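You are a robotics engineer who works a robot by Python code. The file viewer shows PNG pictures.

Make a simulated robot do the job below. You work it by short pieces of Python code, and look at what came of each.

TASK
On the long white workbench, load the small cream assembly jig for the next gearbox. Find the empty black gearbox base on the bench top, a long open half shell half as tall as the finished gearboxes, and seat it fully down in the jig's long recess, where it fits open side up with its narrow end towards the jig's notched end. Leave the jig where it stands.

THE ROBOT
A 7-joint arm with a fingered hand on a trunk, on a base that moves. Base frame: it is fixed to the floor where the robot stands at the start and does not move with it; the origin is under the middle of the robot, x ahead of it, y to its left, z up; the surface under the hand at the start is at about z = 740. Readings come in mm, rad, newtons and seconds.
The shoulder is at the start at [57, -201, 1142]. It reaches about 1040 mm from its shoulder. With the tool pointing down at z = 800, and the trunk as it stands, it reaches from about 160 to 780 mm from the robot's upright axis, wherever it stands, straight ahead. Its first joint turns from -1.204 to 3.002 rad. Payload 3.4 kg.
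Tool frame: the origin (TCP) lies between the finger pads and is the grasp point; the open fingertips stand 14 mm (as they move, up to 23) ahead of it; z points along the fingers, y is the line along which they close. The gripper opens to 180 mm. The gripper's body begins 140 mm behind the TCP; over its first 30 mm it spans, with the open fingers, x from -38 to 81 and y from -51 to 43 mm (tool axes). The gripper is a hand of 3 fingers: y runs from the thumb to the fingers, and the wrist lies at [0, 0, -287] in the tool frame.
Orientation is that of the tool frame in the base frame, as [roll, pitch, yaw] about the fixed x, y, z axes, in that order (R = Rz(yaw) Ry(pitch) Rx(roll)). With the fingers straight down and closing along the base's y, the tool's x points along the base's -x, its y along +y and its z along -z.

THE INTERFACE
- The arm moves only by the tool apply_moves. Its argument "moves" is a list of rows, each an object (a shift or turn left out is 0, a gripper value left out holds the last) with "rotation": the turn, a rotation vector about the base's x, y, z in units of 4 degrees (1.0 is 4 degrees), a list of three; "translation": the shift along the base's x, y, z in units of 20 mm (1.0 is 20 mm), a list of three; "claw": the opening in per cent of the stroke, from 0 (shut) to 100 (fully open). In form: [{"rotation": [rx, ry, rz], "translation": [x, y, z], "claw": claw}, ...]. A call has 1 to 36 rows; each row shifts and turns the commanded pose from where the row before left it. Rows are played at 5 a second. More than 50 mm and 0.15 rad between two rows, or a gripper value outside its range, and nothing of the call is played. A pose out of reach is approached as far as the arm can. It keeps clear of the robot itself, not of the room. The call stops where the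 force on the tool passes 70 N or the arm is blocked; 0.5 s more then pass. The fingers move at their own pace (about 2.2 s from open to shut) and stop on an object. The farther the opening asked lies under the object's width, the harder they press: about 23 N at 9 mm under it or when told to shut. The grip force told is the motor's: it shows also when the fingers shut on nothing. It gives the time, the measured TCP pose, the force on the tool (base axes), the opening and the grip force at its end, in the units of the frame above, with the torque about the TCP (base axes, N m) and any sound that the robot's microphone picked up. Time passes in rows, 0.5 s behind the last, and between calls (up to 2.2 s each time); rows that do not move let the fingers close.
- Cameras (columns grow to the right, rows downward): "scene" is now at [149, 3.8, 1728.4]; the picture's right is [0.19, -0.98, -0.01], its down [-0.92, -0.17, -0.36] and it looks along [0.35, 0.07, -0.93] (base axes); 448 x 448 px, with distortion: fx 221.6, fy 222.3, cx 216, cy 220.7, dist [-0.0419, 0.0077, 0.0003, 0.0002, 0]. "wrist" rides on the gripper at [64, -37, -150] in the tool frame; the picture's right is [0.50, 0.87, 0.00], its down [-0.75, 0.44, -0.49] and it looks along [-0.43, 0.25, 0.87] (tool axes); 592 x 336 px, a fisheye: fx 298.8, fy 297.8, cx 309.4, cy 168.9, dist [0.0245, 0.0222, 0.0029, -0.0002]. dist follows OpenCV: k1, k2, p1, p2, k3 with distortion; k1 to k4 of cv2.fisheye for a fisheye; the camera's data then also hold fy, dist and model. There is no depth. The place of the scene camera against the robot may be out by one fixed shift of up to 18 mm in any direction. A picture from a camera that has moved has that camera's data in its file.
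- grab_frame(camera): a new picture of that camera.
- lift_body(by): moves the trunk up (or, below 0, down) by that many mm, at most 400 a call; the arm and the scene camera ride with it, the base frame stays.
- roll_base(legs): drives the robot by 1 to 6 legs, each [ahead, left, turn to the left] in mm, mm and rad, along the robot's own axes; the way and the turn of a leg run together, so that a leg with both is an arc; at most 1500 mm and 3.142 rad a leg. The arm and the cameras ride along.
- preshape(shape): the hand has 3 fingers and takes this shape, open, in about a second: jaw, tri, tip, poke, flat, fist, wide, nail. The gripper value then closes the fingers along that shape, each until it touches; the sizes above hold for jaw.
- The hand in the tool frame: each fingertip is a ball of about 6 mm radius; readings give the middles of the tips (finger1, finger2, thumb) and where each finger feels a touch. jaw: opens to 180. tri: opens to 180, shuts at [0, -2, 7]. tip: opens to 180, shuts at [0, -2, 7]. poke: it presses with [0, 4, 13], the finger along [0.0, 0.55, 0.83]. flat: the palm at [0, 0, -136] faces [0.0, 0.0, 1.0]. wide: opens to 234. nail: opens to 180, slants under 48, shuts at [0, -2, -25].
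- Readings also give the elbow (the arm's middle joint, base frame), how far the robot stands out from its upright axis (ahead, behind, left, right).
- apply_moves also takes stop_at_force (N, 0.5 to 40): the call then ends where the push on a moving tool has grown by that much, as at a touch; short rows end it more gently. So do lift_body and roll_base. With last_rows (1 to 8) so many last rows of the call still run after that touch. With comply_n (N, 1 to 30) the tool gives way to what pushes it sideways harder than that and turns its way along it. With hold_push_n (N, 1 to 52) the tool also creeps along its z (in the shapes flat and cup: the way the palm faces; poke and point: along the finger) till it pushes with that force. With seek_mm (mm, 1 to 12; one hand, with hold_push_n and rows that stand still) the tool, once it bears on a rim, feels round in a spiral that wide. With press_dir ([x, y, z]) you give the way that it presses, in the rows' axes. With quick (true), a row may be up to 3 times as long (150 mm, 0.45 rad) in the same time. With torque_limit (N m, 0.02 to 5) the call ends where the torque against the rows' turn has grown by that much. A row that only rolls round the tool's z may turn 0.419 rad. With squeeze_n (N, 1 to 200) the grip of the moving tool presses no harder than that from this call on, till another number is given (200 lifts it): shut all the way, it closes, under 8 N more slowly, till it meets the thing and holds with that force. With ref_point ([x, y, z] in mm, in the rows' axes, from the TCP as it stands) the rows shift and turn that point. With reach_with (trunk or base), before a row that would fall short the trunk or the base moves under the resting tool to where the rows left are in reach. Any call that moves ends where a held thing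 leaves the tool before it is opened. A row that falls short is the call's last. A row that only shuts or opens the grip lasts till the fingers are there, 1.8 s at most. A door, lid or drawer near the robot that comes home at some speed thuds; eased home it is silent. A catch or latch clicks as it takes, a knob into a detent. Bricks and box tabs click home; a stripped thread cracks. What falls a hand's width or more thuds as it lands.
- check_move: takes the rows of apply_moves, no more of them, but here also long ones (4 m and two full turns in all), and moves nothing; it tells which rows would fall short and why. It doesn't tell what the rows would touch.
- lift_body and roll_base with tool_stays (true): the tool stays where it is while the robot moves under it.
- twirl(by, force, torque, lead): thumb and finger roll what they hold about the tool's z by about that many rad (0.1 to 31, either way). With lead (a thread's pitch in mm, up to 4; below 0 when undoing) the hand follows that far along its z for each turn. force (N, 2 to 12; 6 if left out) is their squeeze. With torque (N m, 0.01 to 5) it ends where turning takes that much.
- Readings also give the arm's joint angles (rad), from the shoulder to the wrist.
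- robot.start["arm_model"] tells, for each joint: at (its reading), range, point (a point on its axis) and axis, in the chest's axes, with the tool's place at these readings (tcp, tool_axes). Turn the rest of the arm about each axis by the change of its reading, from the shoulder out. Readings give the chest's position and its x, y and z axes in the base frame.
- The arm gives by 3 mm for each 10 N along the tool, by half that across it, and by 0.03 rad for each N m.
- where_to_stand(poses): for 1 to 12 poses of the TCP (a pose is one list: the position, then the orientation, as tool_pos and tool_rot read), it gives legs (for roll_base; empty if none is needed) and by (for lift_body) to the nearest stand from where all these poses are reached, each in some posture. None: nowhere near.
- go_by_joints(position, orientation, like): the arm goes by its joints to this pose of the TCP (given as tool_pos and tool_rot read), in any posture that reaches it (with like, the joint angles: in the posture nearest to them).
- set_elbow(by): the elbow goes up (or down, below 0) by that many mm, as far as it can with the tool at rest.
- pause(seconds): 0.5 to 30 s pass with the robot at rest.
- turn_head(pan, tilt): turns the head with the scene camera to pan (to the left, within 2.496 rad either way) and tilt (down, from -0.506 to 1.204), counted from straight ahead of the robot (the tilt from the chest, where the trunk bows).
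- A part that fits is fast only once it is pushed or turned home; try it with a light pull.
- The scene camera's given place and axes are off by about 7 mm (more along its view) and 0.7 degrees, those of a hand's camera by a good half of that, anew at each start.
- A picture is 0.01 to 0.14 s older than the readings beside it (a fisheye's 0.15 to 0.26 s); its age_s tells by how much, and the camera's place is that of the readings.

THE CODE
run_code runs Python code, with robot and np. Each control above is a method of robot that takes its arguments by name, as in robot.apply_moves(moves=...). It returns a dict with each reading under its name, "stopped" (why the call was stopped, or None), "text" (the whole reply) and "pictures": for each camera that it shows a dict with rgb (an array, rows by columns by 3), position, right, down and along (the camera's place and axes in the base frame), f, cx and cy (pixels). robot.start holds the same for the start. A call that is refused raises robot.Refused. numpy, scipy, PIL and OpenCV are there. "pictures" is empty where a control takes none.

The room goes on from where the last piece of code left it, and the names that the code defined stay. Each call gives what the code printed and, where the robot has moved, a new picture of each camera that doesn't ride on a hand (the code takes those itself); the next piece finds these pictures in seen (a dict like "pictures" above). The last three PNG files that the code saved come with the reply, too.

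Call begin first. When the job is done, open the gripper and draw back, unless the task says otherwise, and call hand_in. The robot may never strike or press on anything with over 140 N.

Request:
begin()

```text
The code runs in /workdir/runs/start0.
clock: 0.0
tool_pos: [376.4, -235.8, 973.7]
tool_rot: [3.141, 0.0, -3.14]
wrist_force: [-0.6, -0.2, -0.1]
torque: [0.05, -0.03, 0.0]
opening: 179.8
grasp_force: 0.0
shape: jaw
fingertips: [[82.9, 47.6, 7.2], [-82.9, 48.4, 6.8], [-0.2, -96.3, 6.5]]
joint angles: [1.422, 1.082, -0.874, 2.185, -1.412, 2.016, 2.663]
elbow: [256.0, -527.8, 1109.4]
trunk travel left (down, up): [-250.0, 292.0]
robot x, y, heading: [0.3, -2.1, -0.003]
stands out: [489.0, 272.0, 250.0, 617.0]
chest position: [40.9, -5.7, 1144.2]
chest axes: [[0.992, 0.0006, -0.1265], [0.0, 1.0, 0.0049], [0.1265, -0.0049, 0.992]]
head pan, tilt: [0.188, 1.201]
at 0 s; pictures: scene
```

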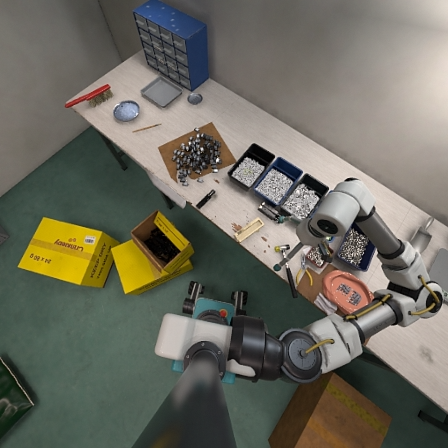

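```python
from PIL import Image
import cv2
print(robot.start.keys())
for k,v in robot.start.items():
    if k not in('pictures','text'): print(k,v)
p=robot.start['pictures']['scene']
print({k:v for k,v in p.items() if k!='rgb'})
def save(p,name,s=2,crop=None):
    a=p['rgb'] if isinstance(p,dict) else p
    if crop: a=a[crop[1]:crop[3],crop[0]:crop[2]]
    Image.fromarray(a).resize((int(a.shape[1]*s),int(a.shape[0]*s)),Image.BICUBIC).save(name)
save(p,'s.png',2.5)
w=robot.grab_frame(camera='wrist')
print(w.keys()); print(w['text'])
pw=w['pictures']['wrist']
print({k:v for k,v in pw.items() if k!='rgb'})
save(pw,'w.png',2)
```

```text
dict_keys(['stopped', 'text', 'clock', 'tool_pos', 'tool_rot', 'wrist_force', 'torque', 'opening', 'grasp_force', 'shape', 'fingertips', 'joint angles', 'elbow', 'trunk travel left (down, up)', 'robot x, y, heading', 'stands out', 'chest position', 'chest axes', 'head pan, tilt', 'pictures', 'arm_model'])
stopped None
clock 0.0
tool_pos [376.4, -235.8, 973.7]
tool_rot [3.141, 0.0, -3.14]
wrist_force [-0.6, -0.2, -0.1]
torque [0.05, -0.03, 0.0]
opening 179.8
grasp_force 0.0
shape jaw
fingertips [[82.9, 47.6, 7.2], [-82.9, 48.4, 6.8], [-0.2, -96.3, 6.5]]
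joint angles [1.422, 1.082, -0.874, 2.185, -1.412, 2.016, 2.663]
elbow [256.0, -527.8, 1109.4]
trunk travel left (down, up) [-250.0, 292.0]
robot x, y, heading [0.3, -2.1, -0.003]
stands out [489.0, 272.0, 250.0, 617.0]
chest position [40.9, -5.7, 1144.2]
chest axes [[0.992, 0.0006, -0.1265], [0.0, 1.0, 0.0049], [0.1265, -0.0049, 0.992]]
head pan, tilt [0.188, 1.201]
arm_model {'at': [1.42175, 1.0828, -0.87406, 2.1848, -1.41145, 2.01655, 2.66285], 'range': [[-1.15192, 2.96706], [-0.40143, 2.56563], [-2.56563, 2.56563], [0.03491, 2.51327], [-2.86234, 2.86234], [-2.00713, 2.00713], [-3.00197, 3.00197]], 'point': [[16.4, -120.4, 0.9], [16.4, -195.3, 1.2], [69.9, -297.4, -6.1], [219.2, -523.9, -6.2], [286.1, -448.9, 55.9], [314.1, -223.9, 162.4], [321.2, -224.4, 107.9]], 'axis': [[-0.0006, -1.0, 0.0049], [-0.1455, -0.0047, -0.9893], [0.4633, -0.8839, -0.0639], [-0.4493, -0.2965, 0.8428], [0.3575, 0.8049, 0.4737], [-0.8797, 0.4605, -0.1186], [0.1289, -0.0093, -0.9916]], 'slides': [False, False, False, False, False, False, False], 'tcp': [351.1, -226.6, -122.4], 'tool_axes': [[-0.9917, -0.0002, -0.1289], [0.001, 1.0, -0.0092], [0.1289, -0.0093, -0.9916]]}
{'position': array([ 149. ,    3.8, 1728.4]), 'right': array([ 0.1878, -0.9822, -0.0054]), 'down': array([-0.9165, -0.1733, -0.3605]), 'along': array([ 0.3531,  0.0726, -0.9328]), 'f': 221.6, 'cx': 216.0, 'cy': 220.7, 'fy': 222.3, 'dist': array([-0.0419,  0.0077,  0.0003,  0.0002,  0.    ]), 'model': 'radial', 'age_s': 0.029}
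dict_keys(['stopped', 'text', 'taken', 'pictures'])
taken
{'position': array([ 312.6, -273.6, 1124. ]), 'right': array([-4.998e-01,  8.662e-01,  7.000e-04]), 'down': array([0.754 , 0.4346, 0.4926]), 'along': array([ 0.4264,  0.2467, -0.8702]), 'f': 298.8, 'cx': 309.4, 'cy': 168.9, 'fy': 297.8, 'dist': array([ 0.0245,  0.0222,  0.0029, -0.0002]), 'model': 'fisheye', 'age_s': 0.19}
at 0 s; pictures: s.png, w.png
```

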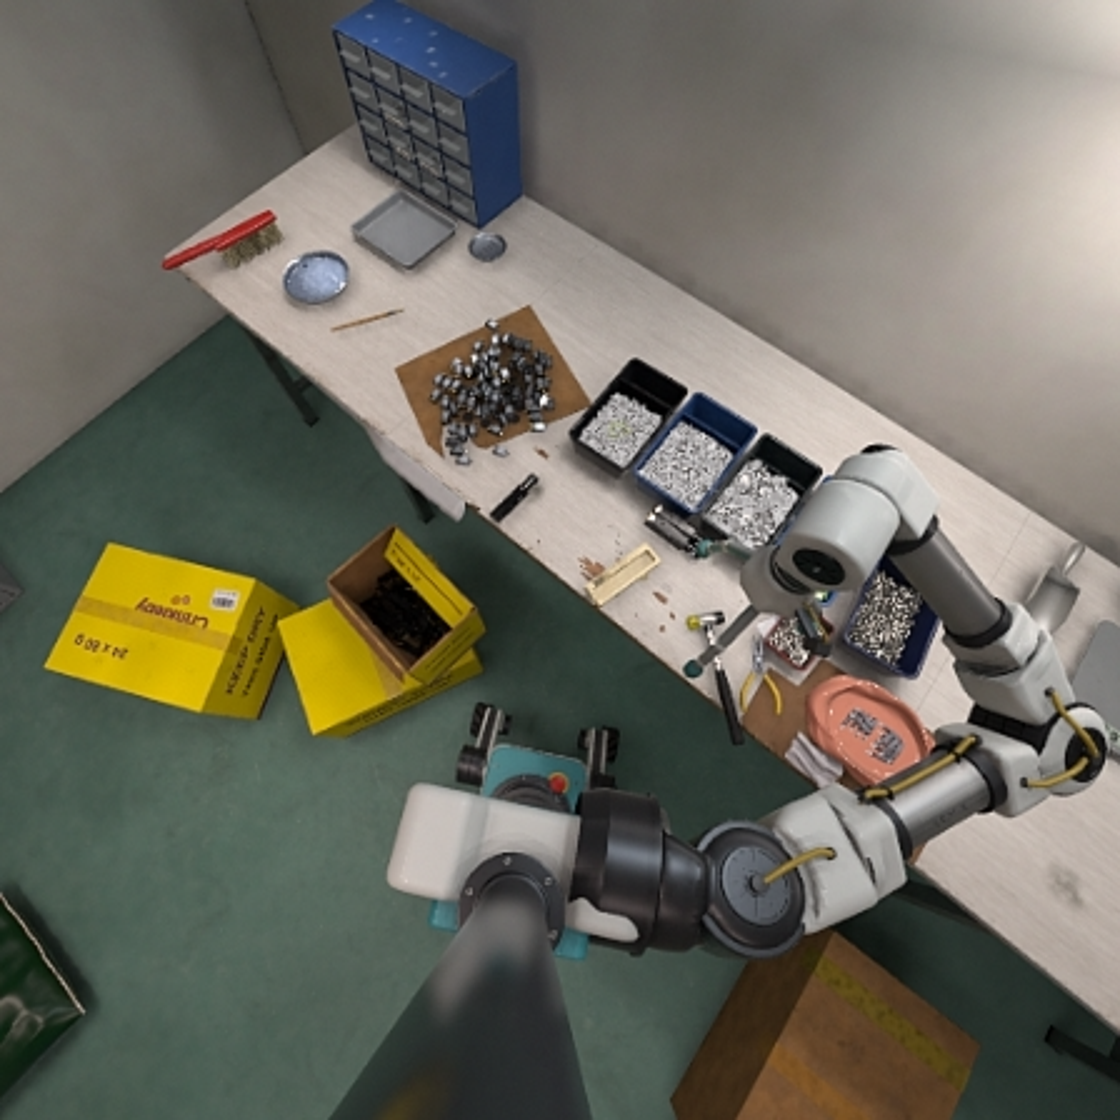

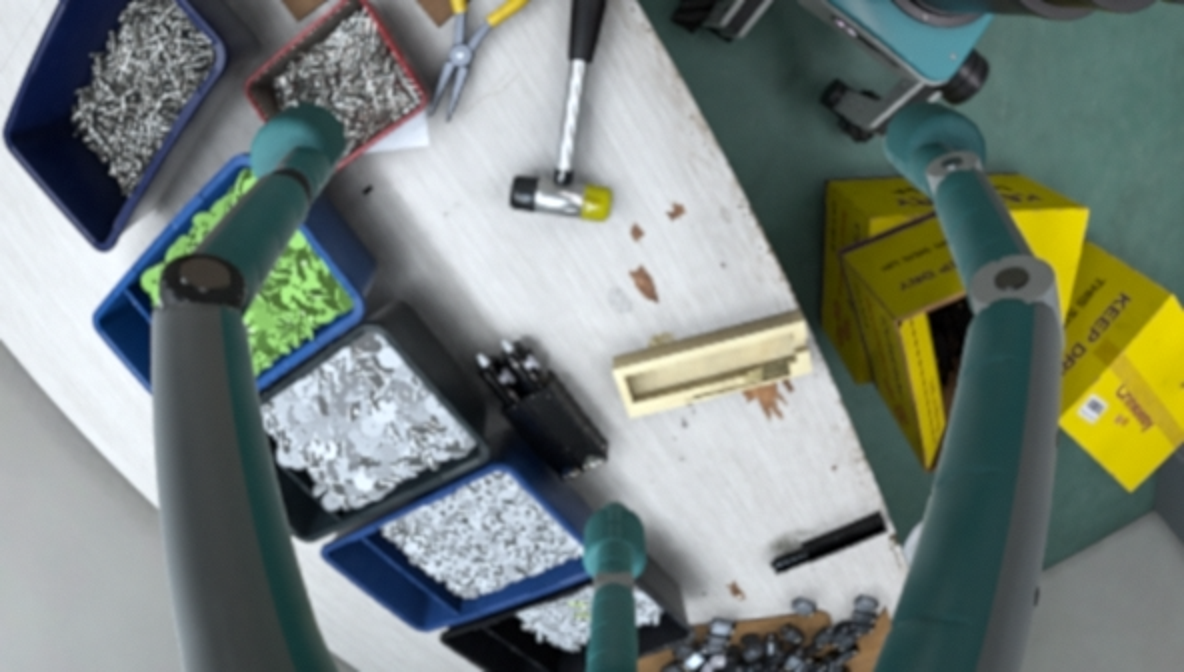

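```python
from scipy.spatial.transform import Rotation as Rot
def Kof(p): return np.array([[p['f'],0,p['cx']],[0,p['fy'],p['cy']],[0,0,1.]])
def Rof(p): return np.array([p['right'],p['down'],p['along']]).T
def ray(p,uv):
    uv=np.array(uv,float).reshape(-1,1,2)
    if p['model']=='fisheye': n=cv2.fisheye.undistortPoints(uv,Kof(p),np.array(p['dist'],float))
    else: n=cv2.undistortPoints(uv,Kof(p),np.array(p['dist'],float))
    n=n.reshape(-1,2); d=np.c_[n,np.ones(len(n))]@Rof(p).T
    return d/np.linalg.norm(d,axis=1,keepdims=True)
def onz(p,uv,z):
    d=ray(p,uv); t=(z-p['position'][2])/d[:,2]
    return p['position']+d*t[:,None]
def proj(p,X):
    X=np.array(X,float).reshape(-1,3); c=(X-p['position'])@Rof(p)
    if p['model']=='fisheye': uv,_=cv2.fisheye.projectPoints(c.reshape(-1,1,3),np.zeros(3),np.zeros(3),Kof(p),np.array(p['dist'],float))
    else: uv,_=cv2.projectPoints(c,np.zeros(3),np.zeros(3),Kof(p),np.array(p['dist'],float))
    return uv.reshape(-1,2)
def ortho(p,cx,cy,z,half,res=0.25):
    # top view: image up = +x, image right = -y
    n=int(2*half/res); g=(np.arange(n)-n/2+.5)*res
    YY,XX=np.meshgrid(cy-g,cx-g)
    uv=proj(p,np.c_[XX.ravel(),YY.ravel(),np.full(n*n,z)]).reshape(n,n,2).astype(np.float32)
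    return cv2.remap(p['rgb'],uv[...,0],uv[...,1],cv2.INTER_CUBIC)
np.set_printoptions(precision=2,suppress=True,linewidth=150)
p0=p;pw0=pw
print('base',onz(p,[[197,207],[214,191]],745), onz(pw,[[443,260],[387,283]],745))
print('jig',onz(p,[[237,237],[261,222]],760), onz(pw,[[403,172],[311,193]],760))
print('edge',onz(p,[[192,205],[280,277]],740))
save(p,'s.png',8,(180,170,310,290))
save(pw,'w.png',5,(220,130,460,310))
```

```text
base [[574.19 184.84 745.  ]
 [675.93 120.14 745.  ]] [[546.31 166.78 745.  ]
 [651.15 104.13 745.  ]]
jig [[ 455.41  -29.74  760.  ]
 [ 548.3  -128.82  760.  ]] [[ 427.54  -50.    760.  ]
 [ 525.17 -147.95  760.  ]]
edge [[ 582.33  212.34  740.  ]
 [ 316.8  -243.58  740.  ]]
at 0 s; pictures: s.png, w.png
```

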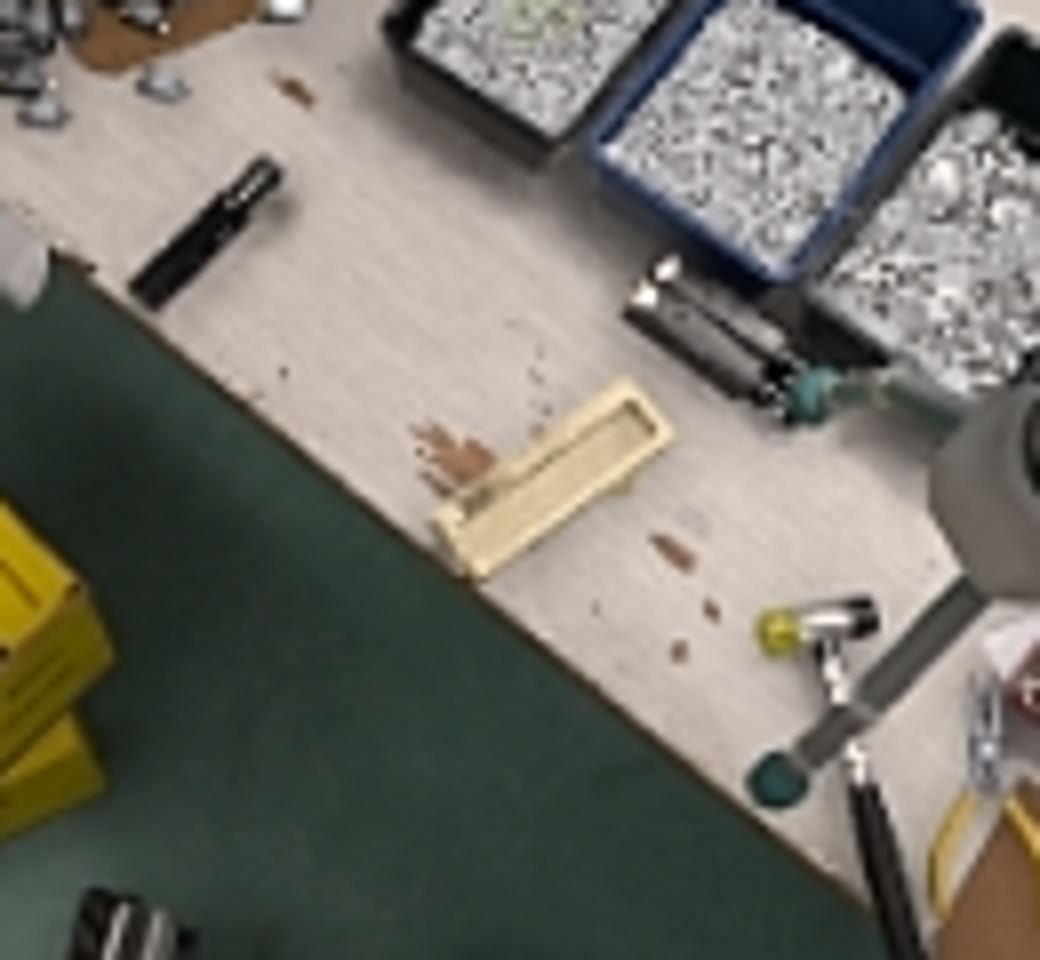

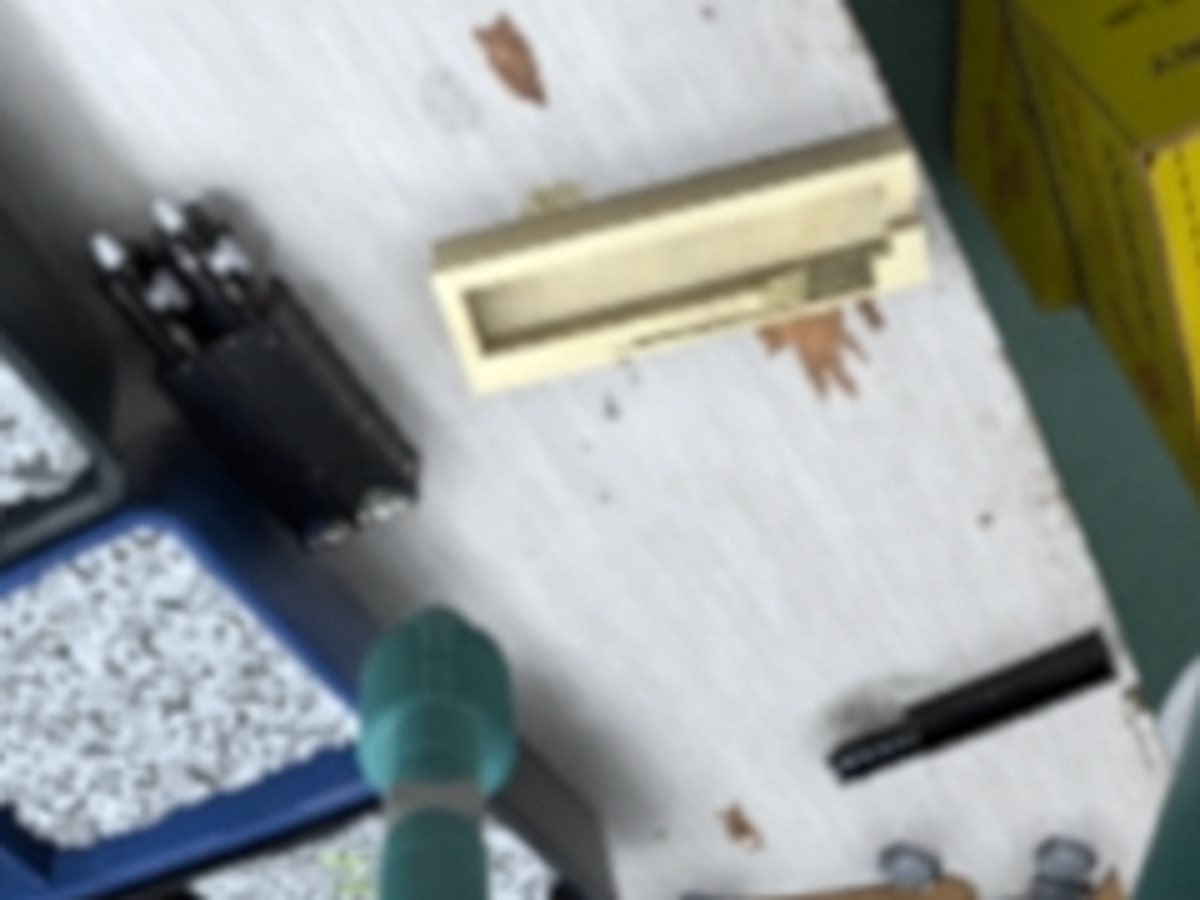

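```python
S={'r':robot.start}
def upd(r):
    if 'tool_pos' in r: S['r']=r
    return r
def Rt(r=None):
    r=r or S['r']; return Rot.from_euler('xyz',r['tool_rot'])
def Pt(r=None):
    r=r or S['r']; return np.array(r['tool_pos'],float)
def Rdown(a):
    # tool x heading a (deg), z down
    a=np.radians(a); x=np.array([np.cos(a),np.sin(a),0]); z=np.array([0,0,-1.]); return Rot.from_matrix(np.c_[x,np.cross(z,x),z])
C={'p':Pt(),'R':Rt()}
def rows_to(p,R=None,step=30,astep=0.12,claw=None,frm=None,rv=None):
    p0_,R0=frm if frm else (C['p'],C['R'])
    R=R if R is not None else R0
    d=np.array(p,float)-p0_
    if rv is None: rv=(R*R0.inv()).as_rotvec()
    n=int(max(1,np.ceil(np.linalg.norm(d)/step),np.ceil(np.linalg.norm(rv)/astep)))
    row={'translation':(d/n/20).tolist(),'rotation':(np.degrees(rv)/n/4).tolist()}
    if claw is not None: row['claw']=claw
    return [dict(row) for _ in range(n)]
def brief(r):
    print({k:r[k] for k in ['stopped','clock','tool_pos','tool_rot','wrist_force','torque','opening','grasp_force','joint angles'] if k in r})
def go(p,R=None,step=30,astep=0.12,claw=None,still=0,quiet=False,**kw):
    R=R if R is not None else C['R']
    rows=rows_to(p,R,step,astep,claw)+[{'translation':[0,0,0]}]*still
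    while rows:
        r=upd(robot.apply_moves(moves=rows[:36],**kw)); rows=rows[36:]
        if r['stopped']: break
    if r['stopped'] or np.linalg.norm(Pt()-p)>6:
        print('NOTE',r['text']); C['p']=Pt();C['R']=Rt()
    else: C['p']=np.array(p,float);C['R']=R
    if not quiet: brief(r)
    return r
V=[]
def snap(name=None,s=2):
    robot.pause(seconds=0.5)
    r=upd(robot.pause(seconds=0.5))
    w=robot.grab_frame(camera='wrist')['pictures']['wrist']
    w=dict(w); w['tp']=Pt(); w['tR']=Rt(); w['tips']=r.get('fingertips'); V.append(w)
    if name: save(w,name,s)
    print('view',len(V)-1,w['position'],w['along'])
    return w
w=dict(pw0); w['tp']=Pt(); w['tR']=Rt(); w['tips']=robot.start['fingertips']; V.append(w)
print(robot.check_move(moves=rows_to([500,-60,930],Rdown(200)))['text'])
for a in (149,180,240,329):
    print(a,robot.check_move(moves=rows_to([598,135,850],Rdown(a)))['text'])
```

```text
every row is in reach
fingertips at the last pose, as now bent (base frame): [[405.0, -42.0, 924.0], [561.0, 14.0, 924.0], [532.0, -149.0, 924.0]]
149 every row is in reach
fingertips at the last pose, as now bent (base frame): [[551.0, 219.0, 845.0], [693.0, 134.0, 845.0], [548.0, 53.0, 845.0]]
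180 every row is in reach
fingertips at the last pose, as now bent (base frame): [[514.0, 184.0, 845.0], [680.0, 183.0, 845.0], [597.0, 39.0, 845.0]]
240 every row is in reach
fingertips at the last pose, as now bent (base frame): [[514.0, 88.0, 845.0], [597.0, 231.0, 845.0], [680.0, 87.0, 845.0]]
329 every row is in reach
fingertips at the last pose, as now bent (base frame): [[644.0, 53.0, 845.0], [501.0, 138.0, 845.0], [647.0, 219.0, 845.0]]
at 0 s; pictures: scene
```

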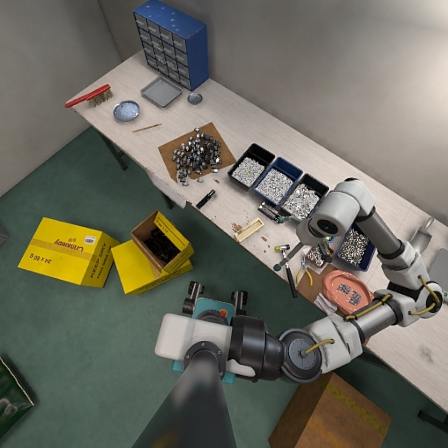

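```python
go([470,-100,900],Rdown(180)); snap('a.png')
go([540,20,900],Rdown(180)); snap('b.png')
go([600,135,880],Rdown(180)); snap('c.png')
```

```text
{'stopped': None, 'clock': 2.7, 'tool_pos': [468.2, -101.0, 902.0], 'tool_rot': [3.139, -0.001, -3.14], 'wrist_force': [-0.1, -0.8, -0.8], 'torque': [0.01, -0.03, 0.0], 'opening': 179.8, 'grasp_force': 0.2, 'joint angles': [1.642, 0.728, -1.367, 1.918, -1.555, 1.744, 2.758]}
view 1 [ 405.6 -137.9 1052.3] [ 0.42  0.25 -0.87]
{'stopped': None, 'clock': 5.3, 'tool_pos': [539.9, 20.8, 901.5], 'tool_rot': [-3.141, -0.003, 3.141], 'wrist_force': [-0.3, -0.5, 0.5], 'torque': [-0.01, 0.02, 0.01], 'opening': 179.8, 'grasp_force': 0.0, 'joint angles': [1.665, 0.374, -1.396, 1.539, -1.607, 1.735, 2.73]}
view 2 [ 476.3  -15.6 1051.8] [ 0.43  0.25 -0.87]
{'stopped': None, 'clock': 7.8, 'tool_pos': [600.5, 137.8, 882.5], 'tool_rot': [-3.141, -0.003, 3.141], 'wrist_force': [-1.4, 0.6, 0.8], 'torque': [-0.06, -0.02, 0.02], 'opening': 179.8, 'grasp_force': 0.1, 'joint angles': [1.672, 0.035, -1.429, 1.072, -1.662, 1.682, 2.601]}
view 3 [ 535.2   99.5 1033. ] [ 0.42  0.25 -0.87]
at 9 s; pictures: scene, a.png, b.png, c.png
```

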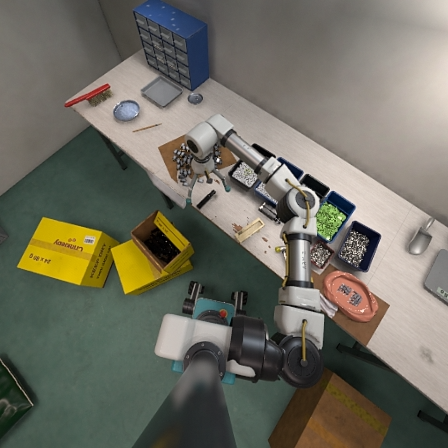

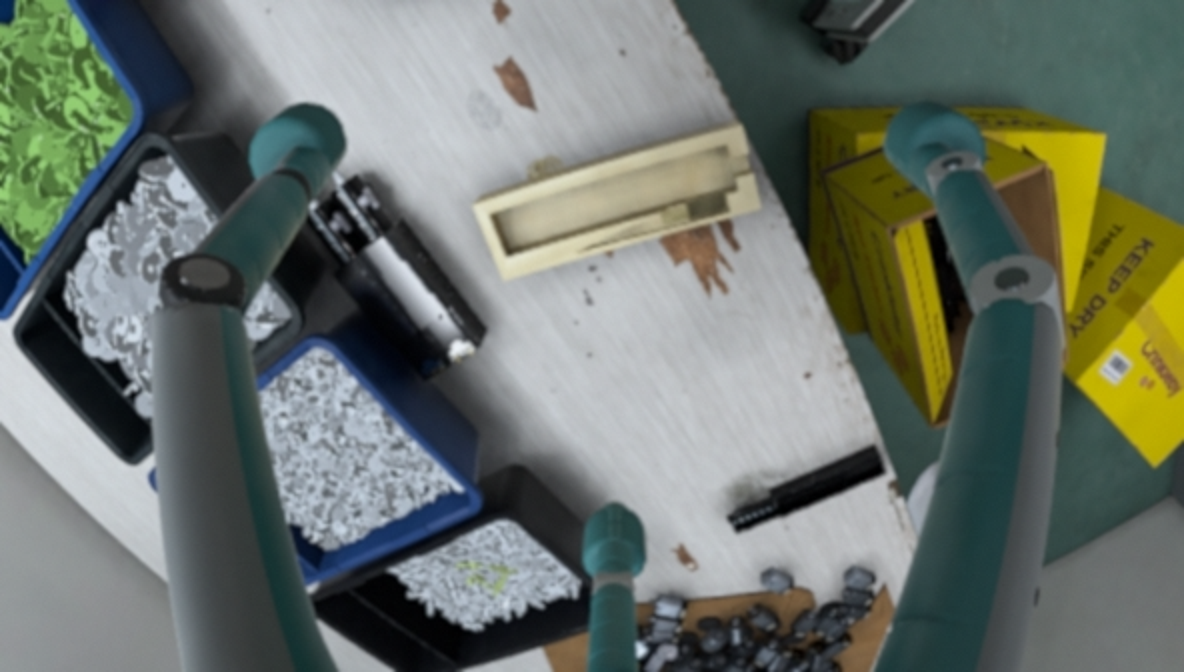

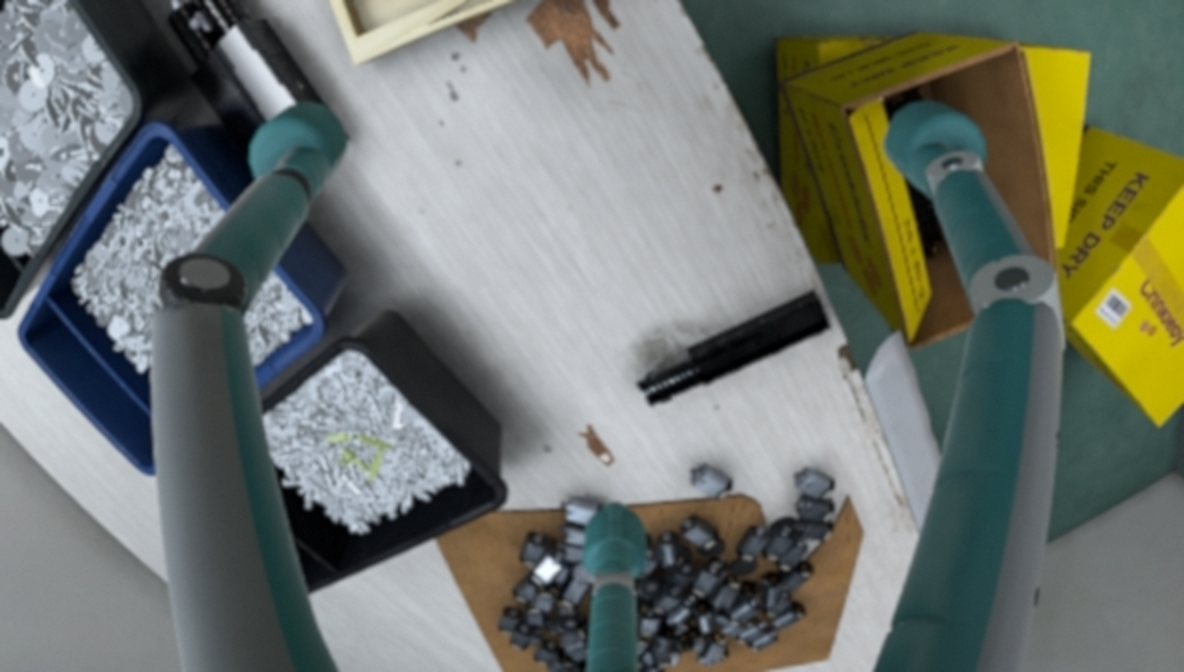

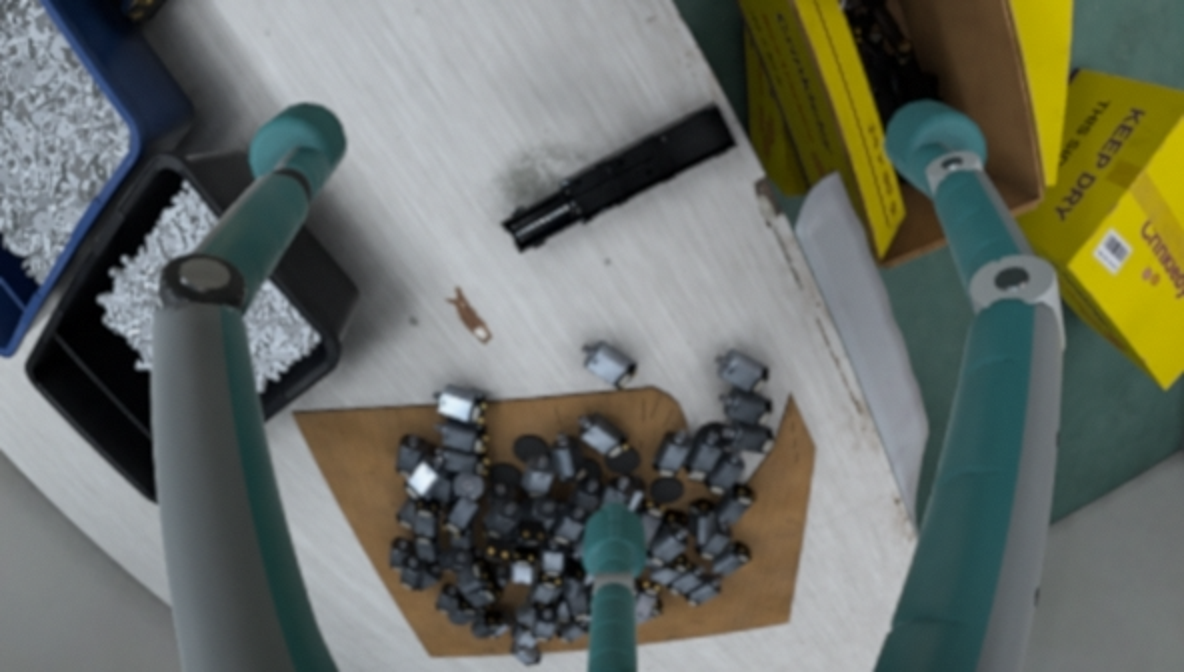

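```python
def gam(a,g=0.45): return (255*(a/255.)**g).astype(np.uint8)
save(gam(V[3]['rgb']),'a.png',8,(240,40,380,140))
save(gam(V[2]['rgb']),'b.png',8,(300,130,440,220))
save(V[1]['rgb'],'c.png',7,(225,50,395,150))
```

```text
at 9 s; pictures: a.png, b.png, c.png
```

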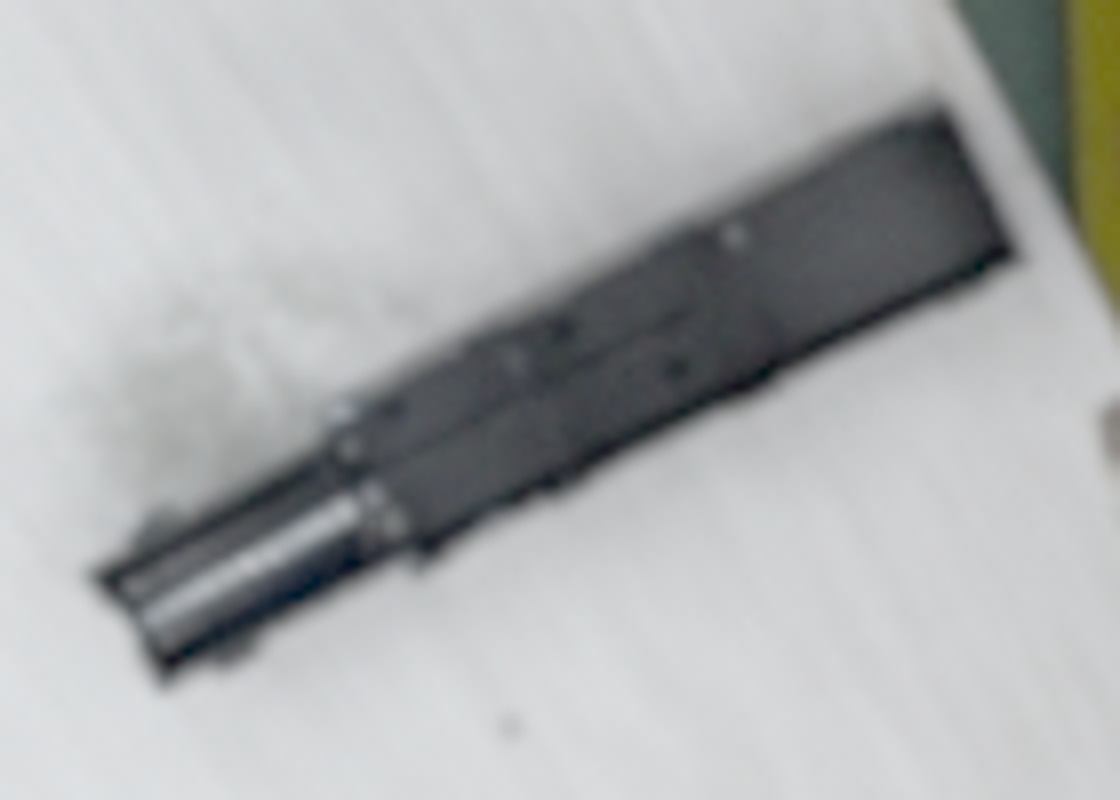

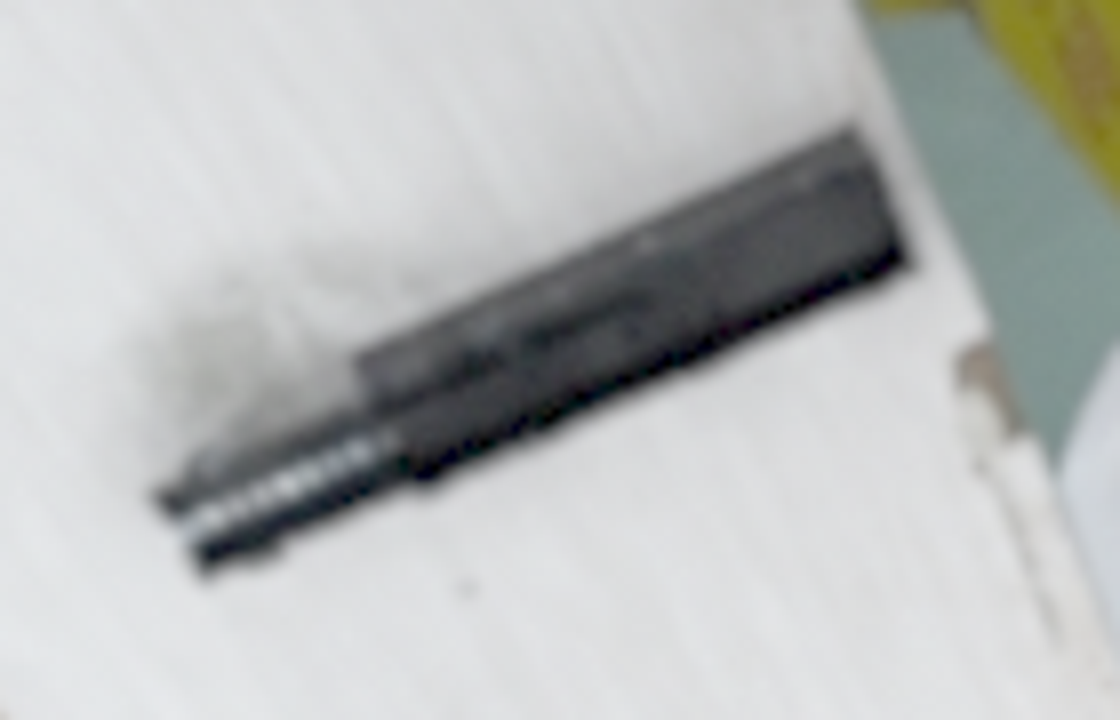

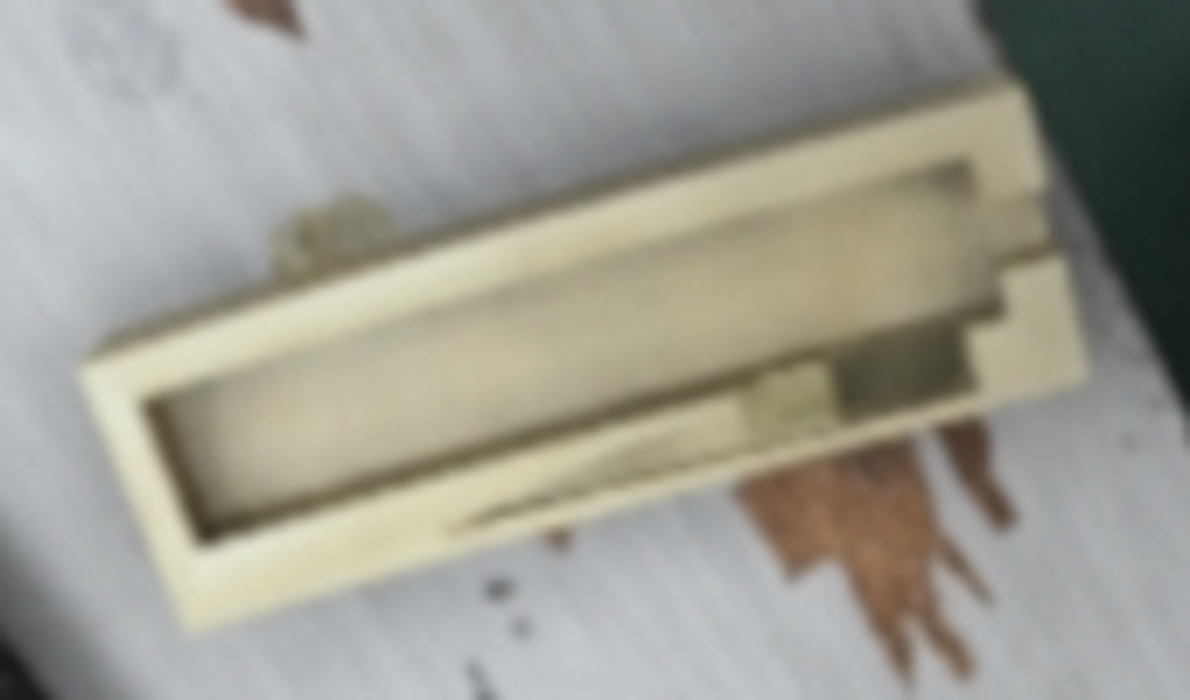

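```python
def grid(img,cx,cy,half,res,step=20):
    img=img.copy(); n=img.shape[0]
    for x in np.arange(np.ceil((cx-half)/step)*step,cx+half,step):
        r=int(round((cx-x)/res+n/2)); cv2.line(img,(0,r),(12,r),(255,0,0),1); cv2.putText(img,str(int(x)),(14,r+4),0,0.4,(255,0,0),1)
        for y in np.arange(np.ceil((cy-half)/step)*step,cy+half,step):
            c=int(round((cy-y)/res+n/2)); cv2.circle(img,(c,r),1,(255,0,0),-1)
    for y in np.arange(np.ceil((cy-half)/step)*step,cy+half,step):
        c=int(round((cy-y)/res+n/2)); cv2.line(img,(c,0),(c,12),(255,0,0),1); cv2.putText(img,str(int(y)),(c-12,24),0,0.4,(255,0,0),1)
    return img
for i,n in ((1,'a.png'),(2,'b.png'),(3,'c.png')):
    save(grid(ortho(V[i],580,30,740,250,0.5),580,30,250,0.5,50),n,1)
```

```text
at 9 s; pictures: a.png, b.png, c.png
```

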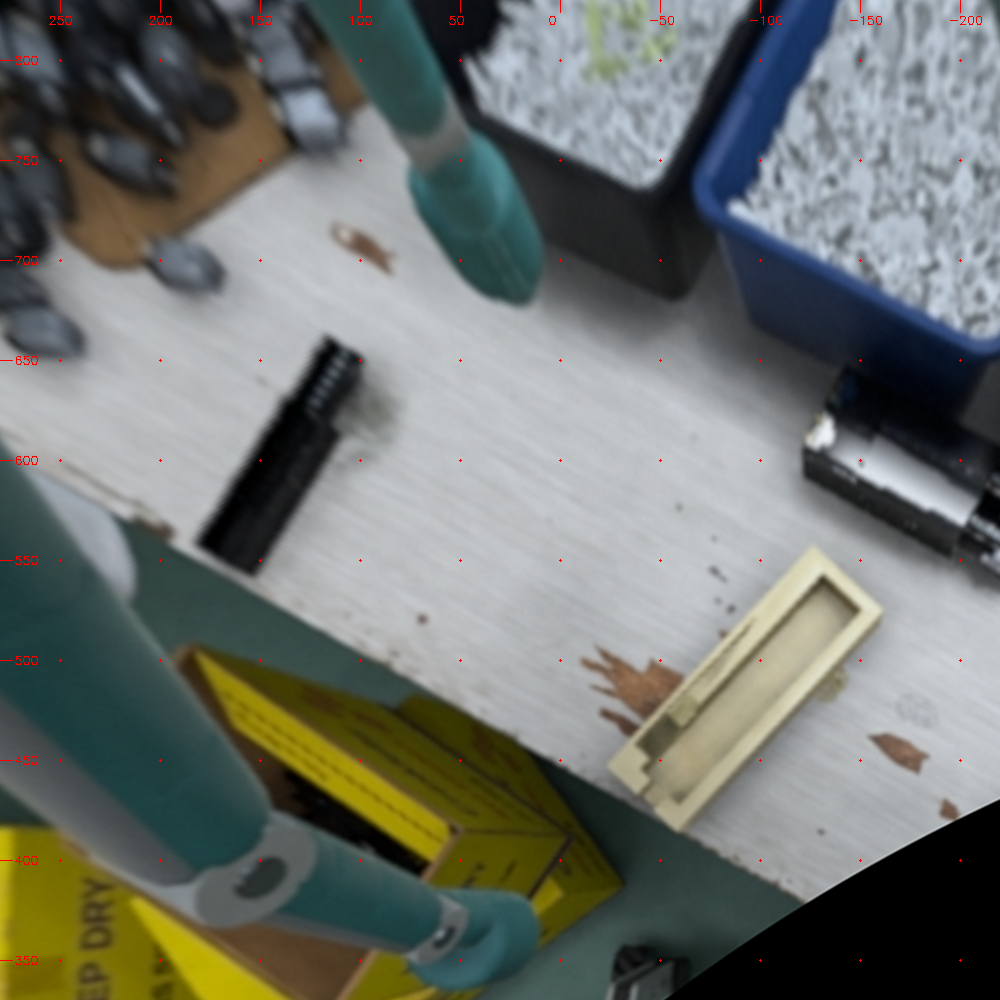

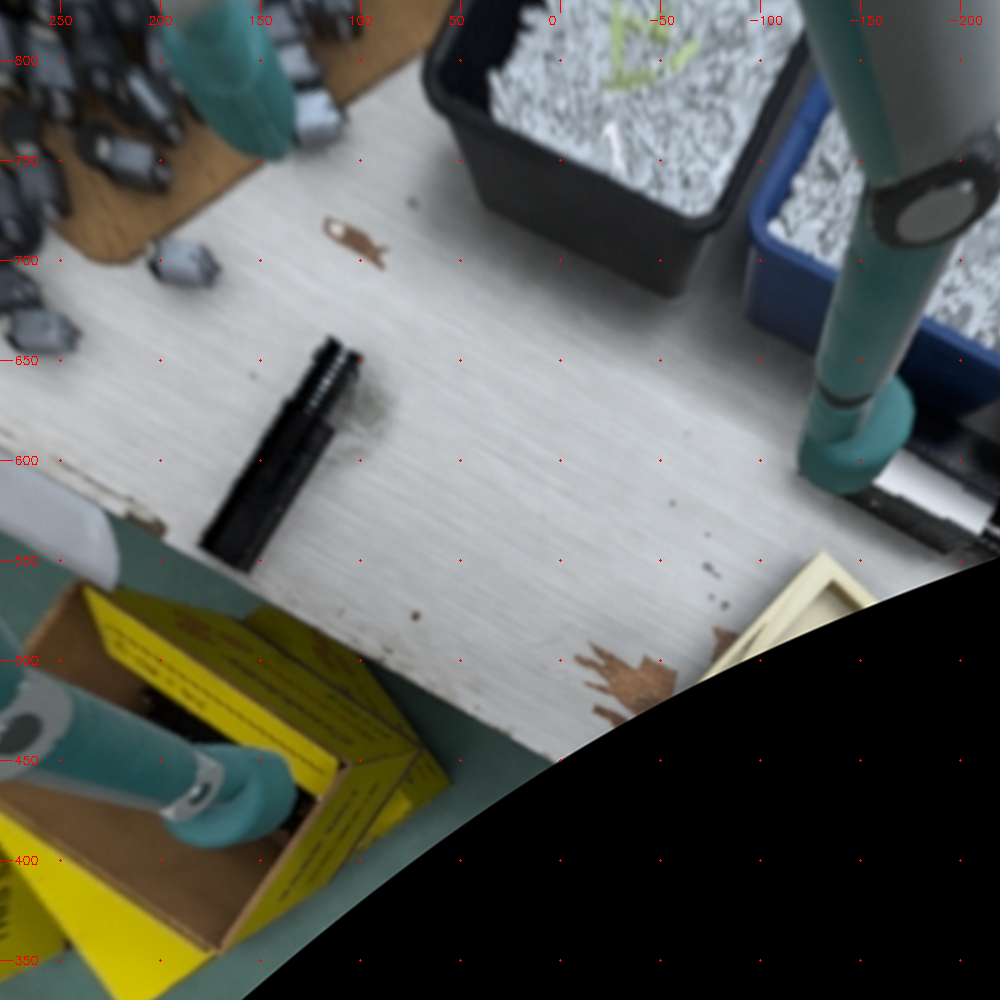

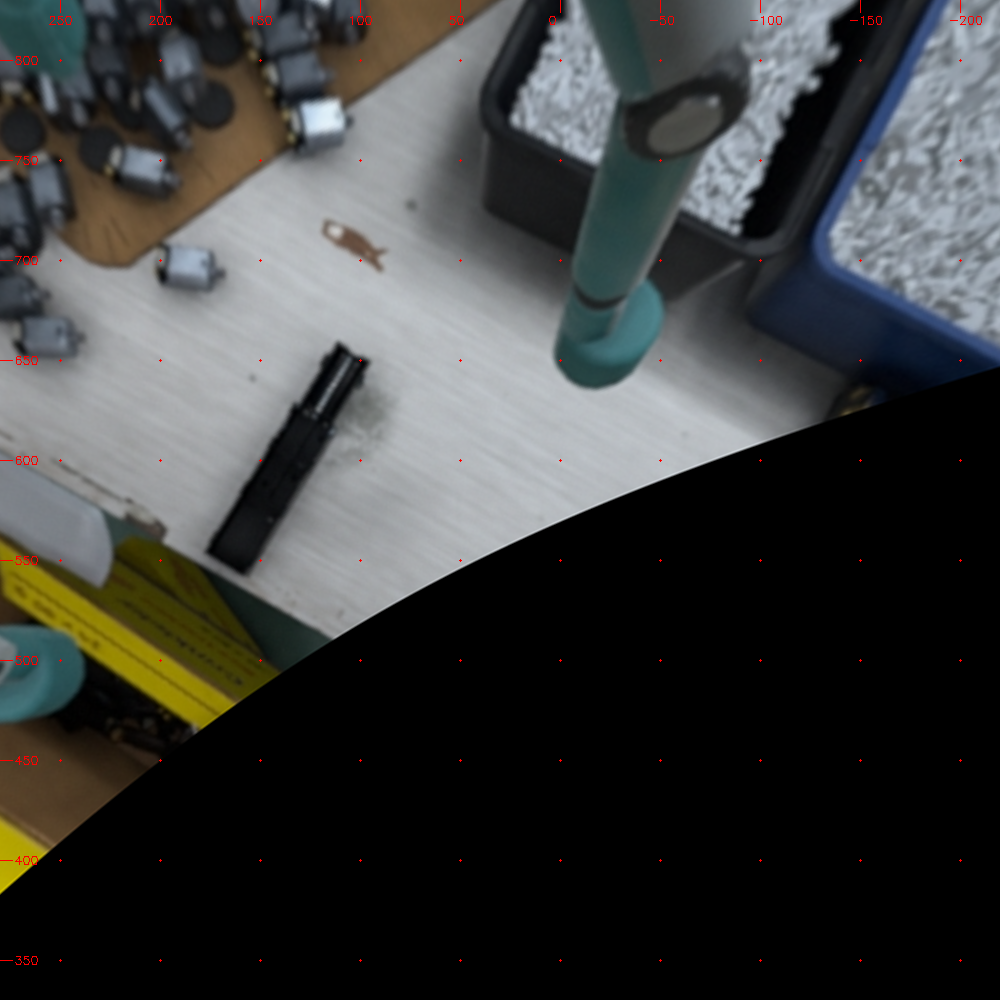

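```python
go([600,135,800],Rdown(180)); w=snap(); save(gam(w['rgb']),'a.png',2)
go([600,135,800],Rdown(240)); w=snap(); save(gam(w['rgb']),'b.png',2)
go([600,135,800],Rdown(300)); w=snap(); save(gam(w['rgb']),'c.png',2)
```

```text
{'stopped': None, 'clock': 9.9, 'tool_pos': [597.9, 136.3, 803.1], 'tool_rot': [-3.141, -0.001, 3.141], 'wrist_force': [0.0, 0.3, 0.1], 'torque': [0.02, 0.0, 0.0], 'opening': 179.8, 'grasp_force': 0.0, 'joint angles': [1.569, 0.04, -1.485, 1.073, -1.723, 1.58, 2.597]}
view 4 [535.2  99.9 951.8] [ 0.42  0.25 -0.87]
{'stopped': None, 'clock': 13.1, 'tool_pos': [598.6, 136.0, 801.8], 'tool_rot': [3.138, 0.0, -2.095], 'wrist_force': [-0.3, -0.6, 0.7], 'torque': [-0.01, 0.0, -0.01], 'opening': 179.8, 'grasp_force': 0.1, 'joint angles': [1.583, 0.038, -1.515, 1.068, -1.693, 1.56, 1.552]}
view 5 [599.7  62.  951.7] [-0.    0.49 -0.87]
{'stopped': None, 'clock': 16.3, 'tool_pos': [599.8, 135.3, 802.2], 'tool_rot': [-3.141, 0.004, -1.049], 'wrist_force': [0.1, -0.1, 0.0], 'torque': [-0.02, 0.0, 0.0], 'opening': 179.8, 'grasp_force': 0.0, 'joint angles': [1.599, 0.044, -1.541, 1.073, -1.67, 1.543, 0.506]}
view 6 [664.   97.5 952.3] [-0.43  0.25 -0.87]
at 17 s; pictures: scene, a.png, b.png, c.png
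```

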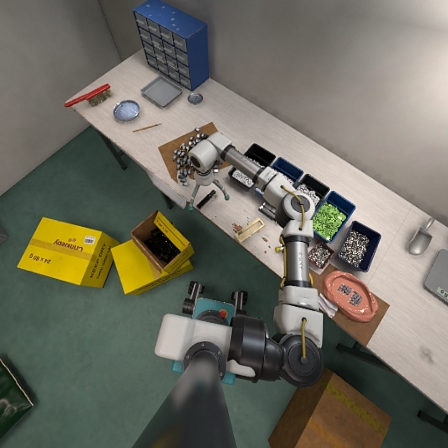

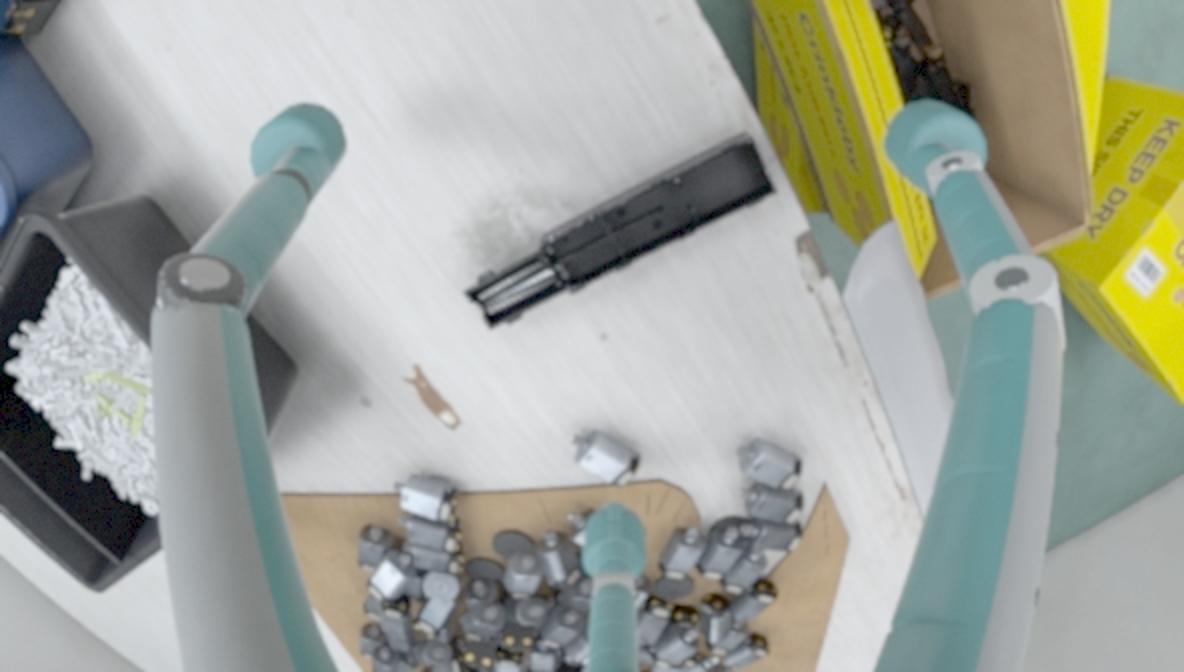

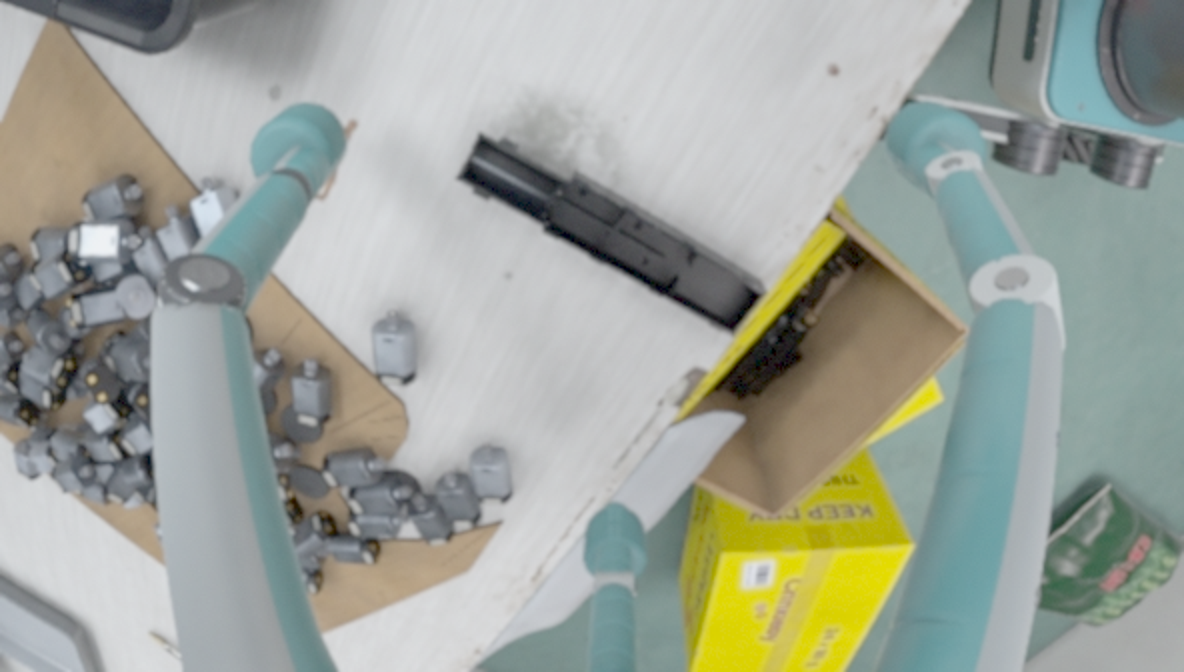

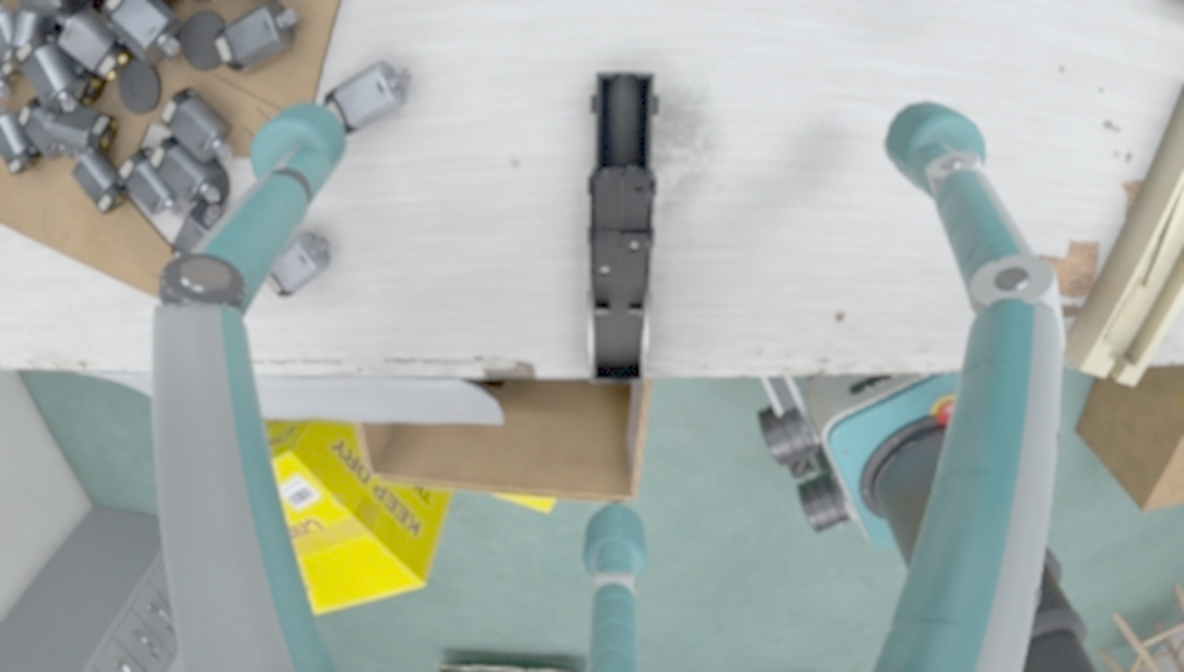

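```python
def st(a,lo=0,hi=90,g=0.7): return (255*np.clip((a.astype(float)-lo)/(hi-lo),0,1)**g).astype(np.uint8)
save(st(V[4]['rgb']),'a.png',7,(225,60,395,170))
save(st(V[5]['rgb']),'b.png',7,(220,60,390,170))
save(st(V[6]['rgb']),'c.png',7,(270,25,350,200))
```

```text
at 17 s; pictures: a.png, b.png, c.png
```

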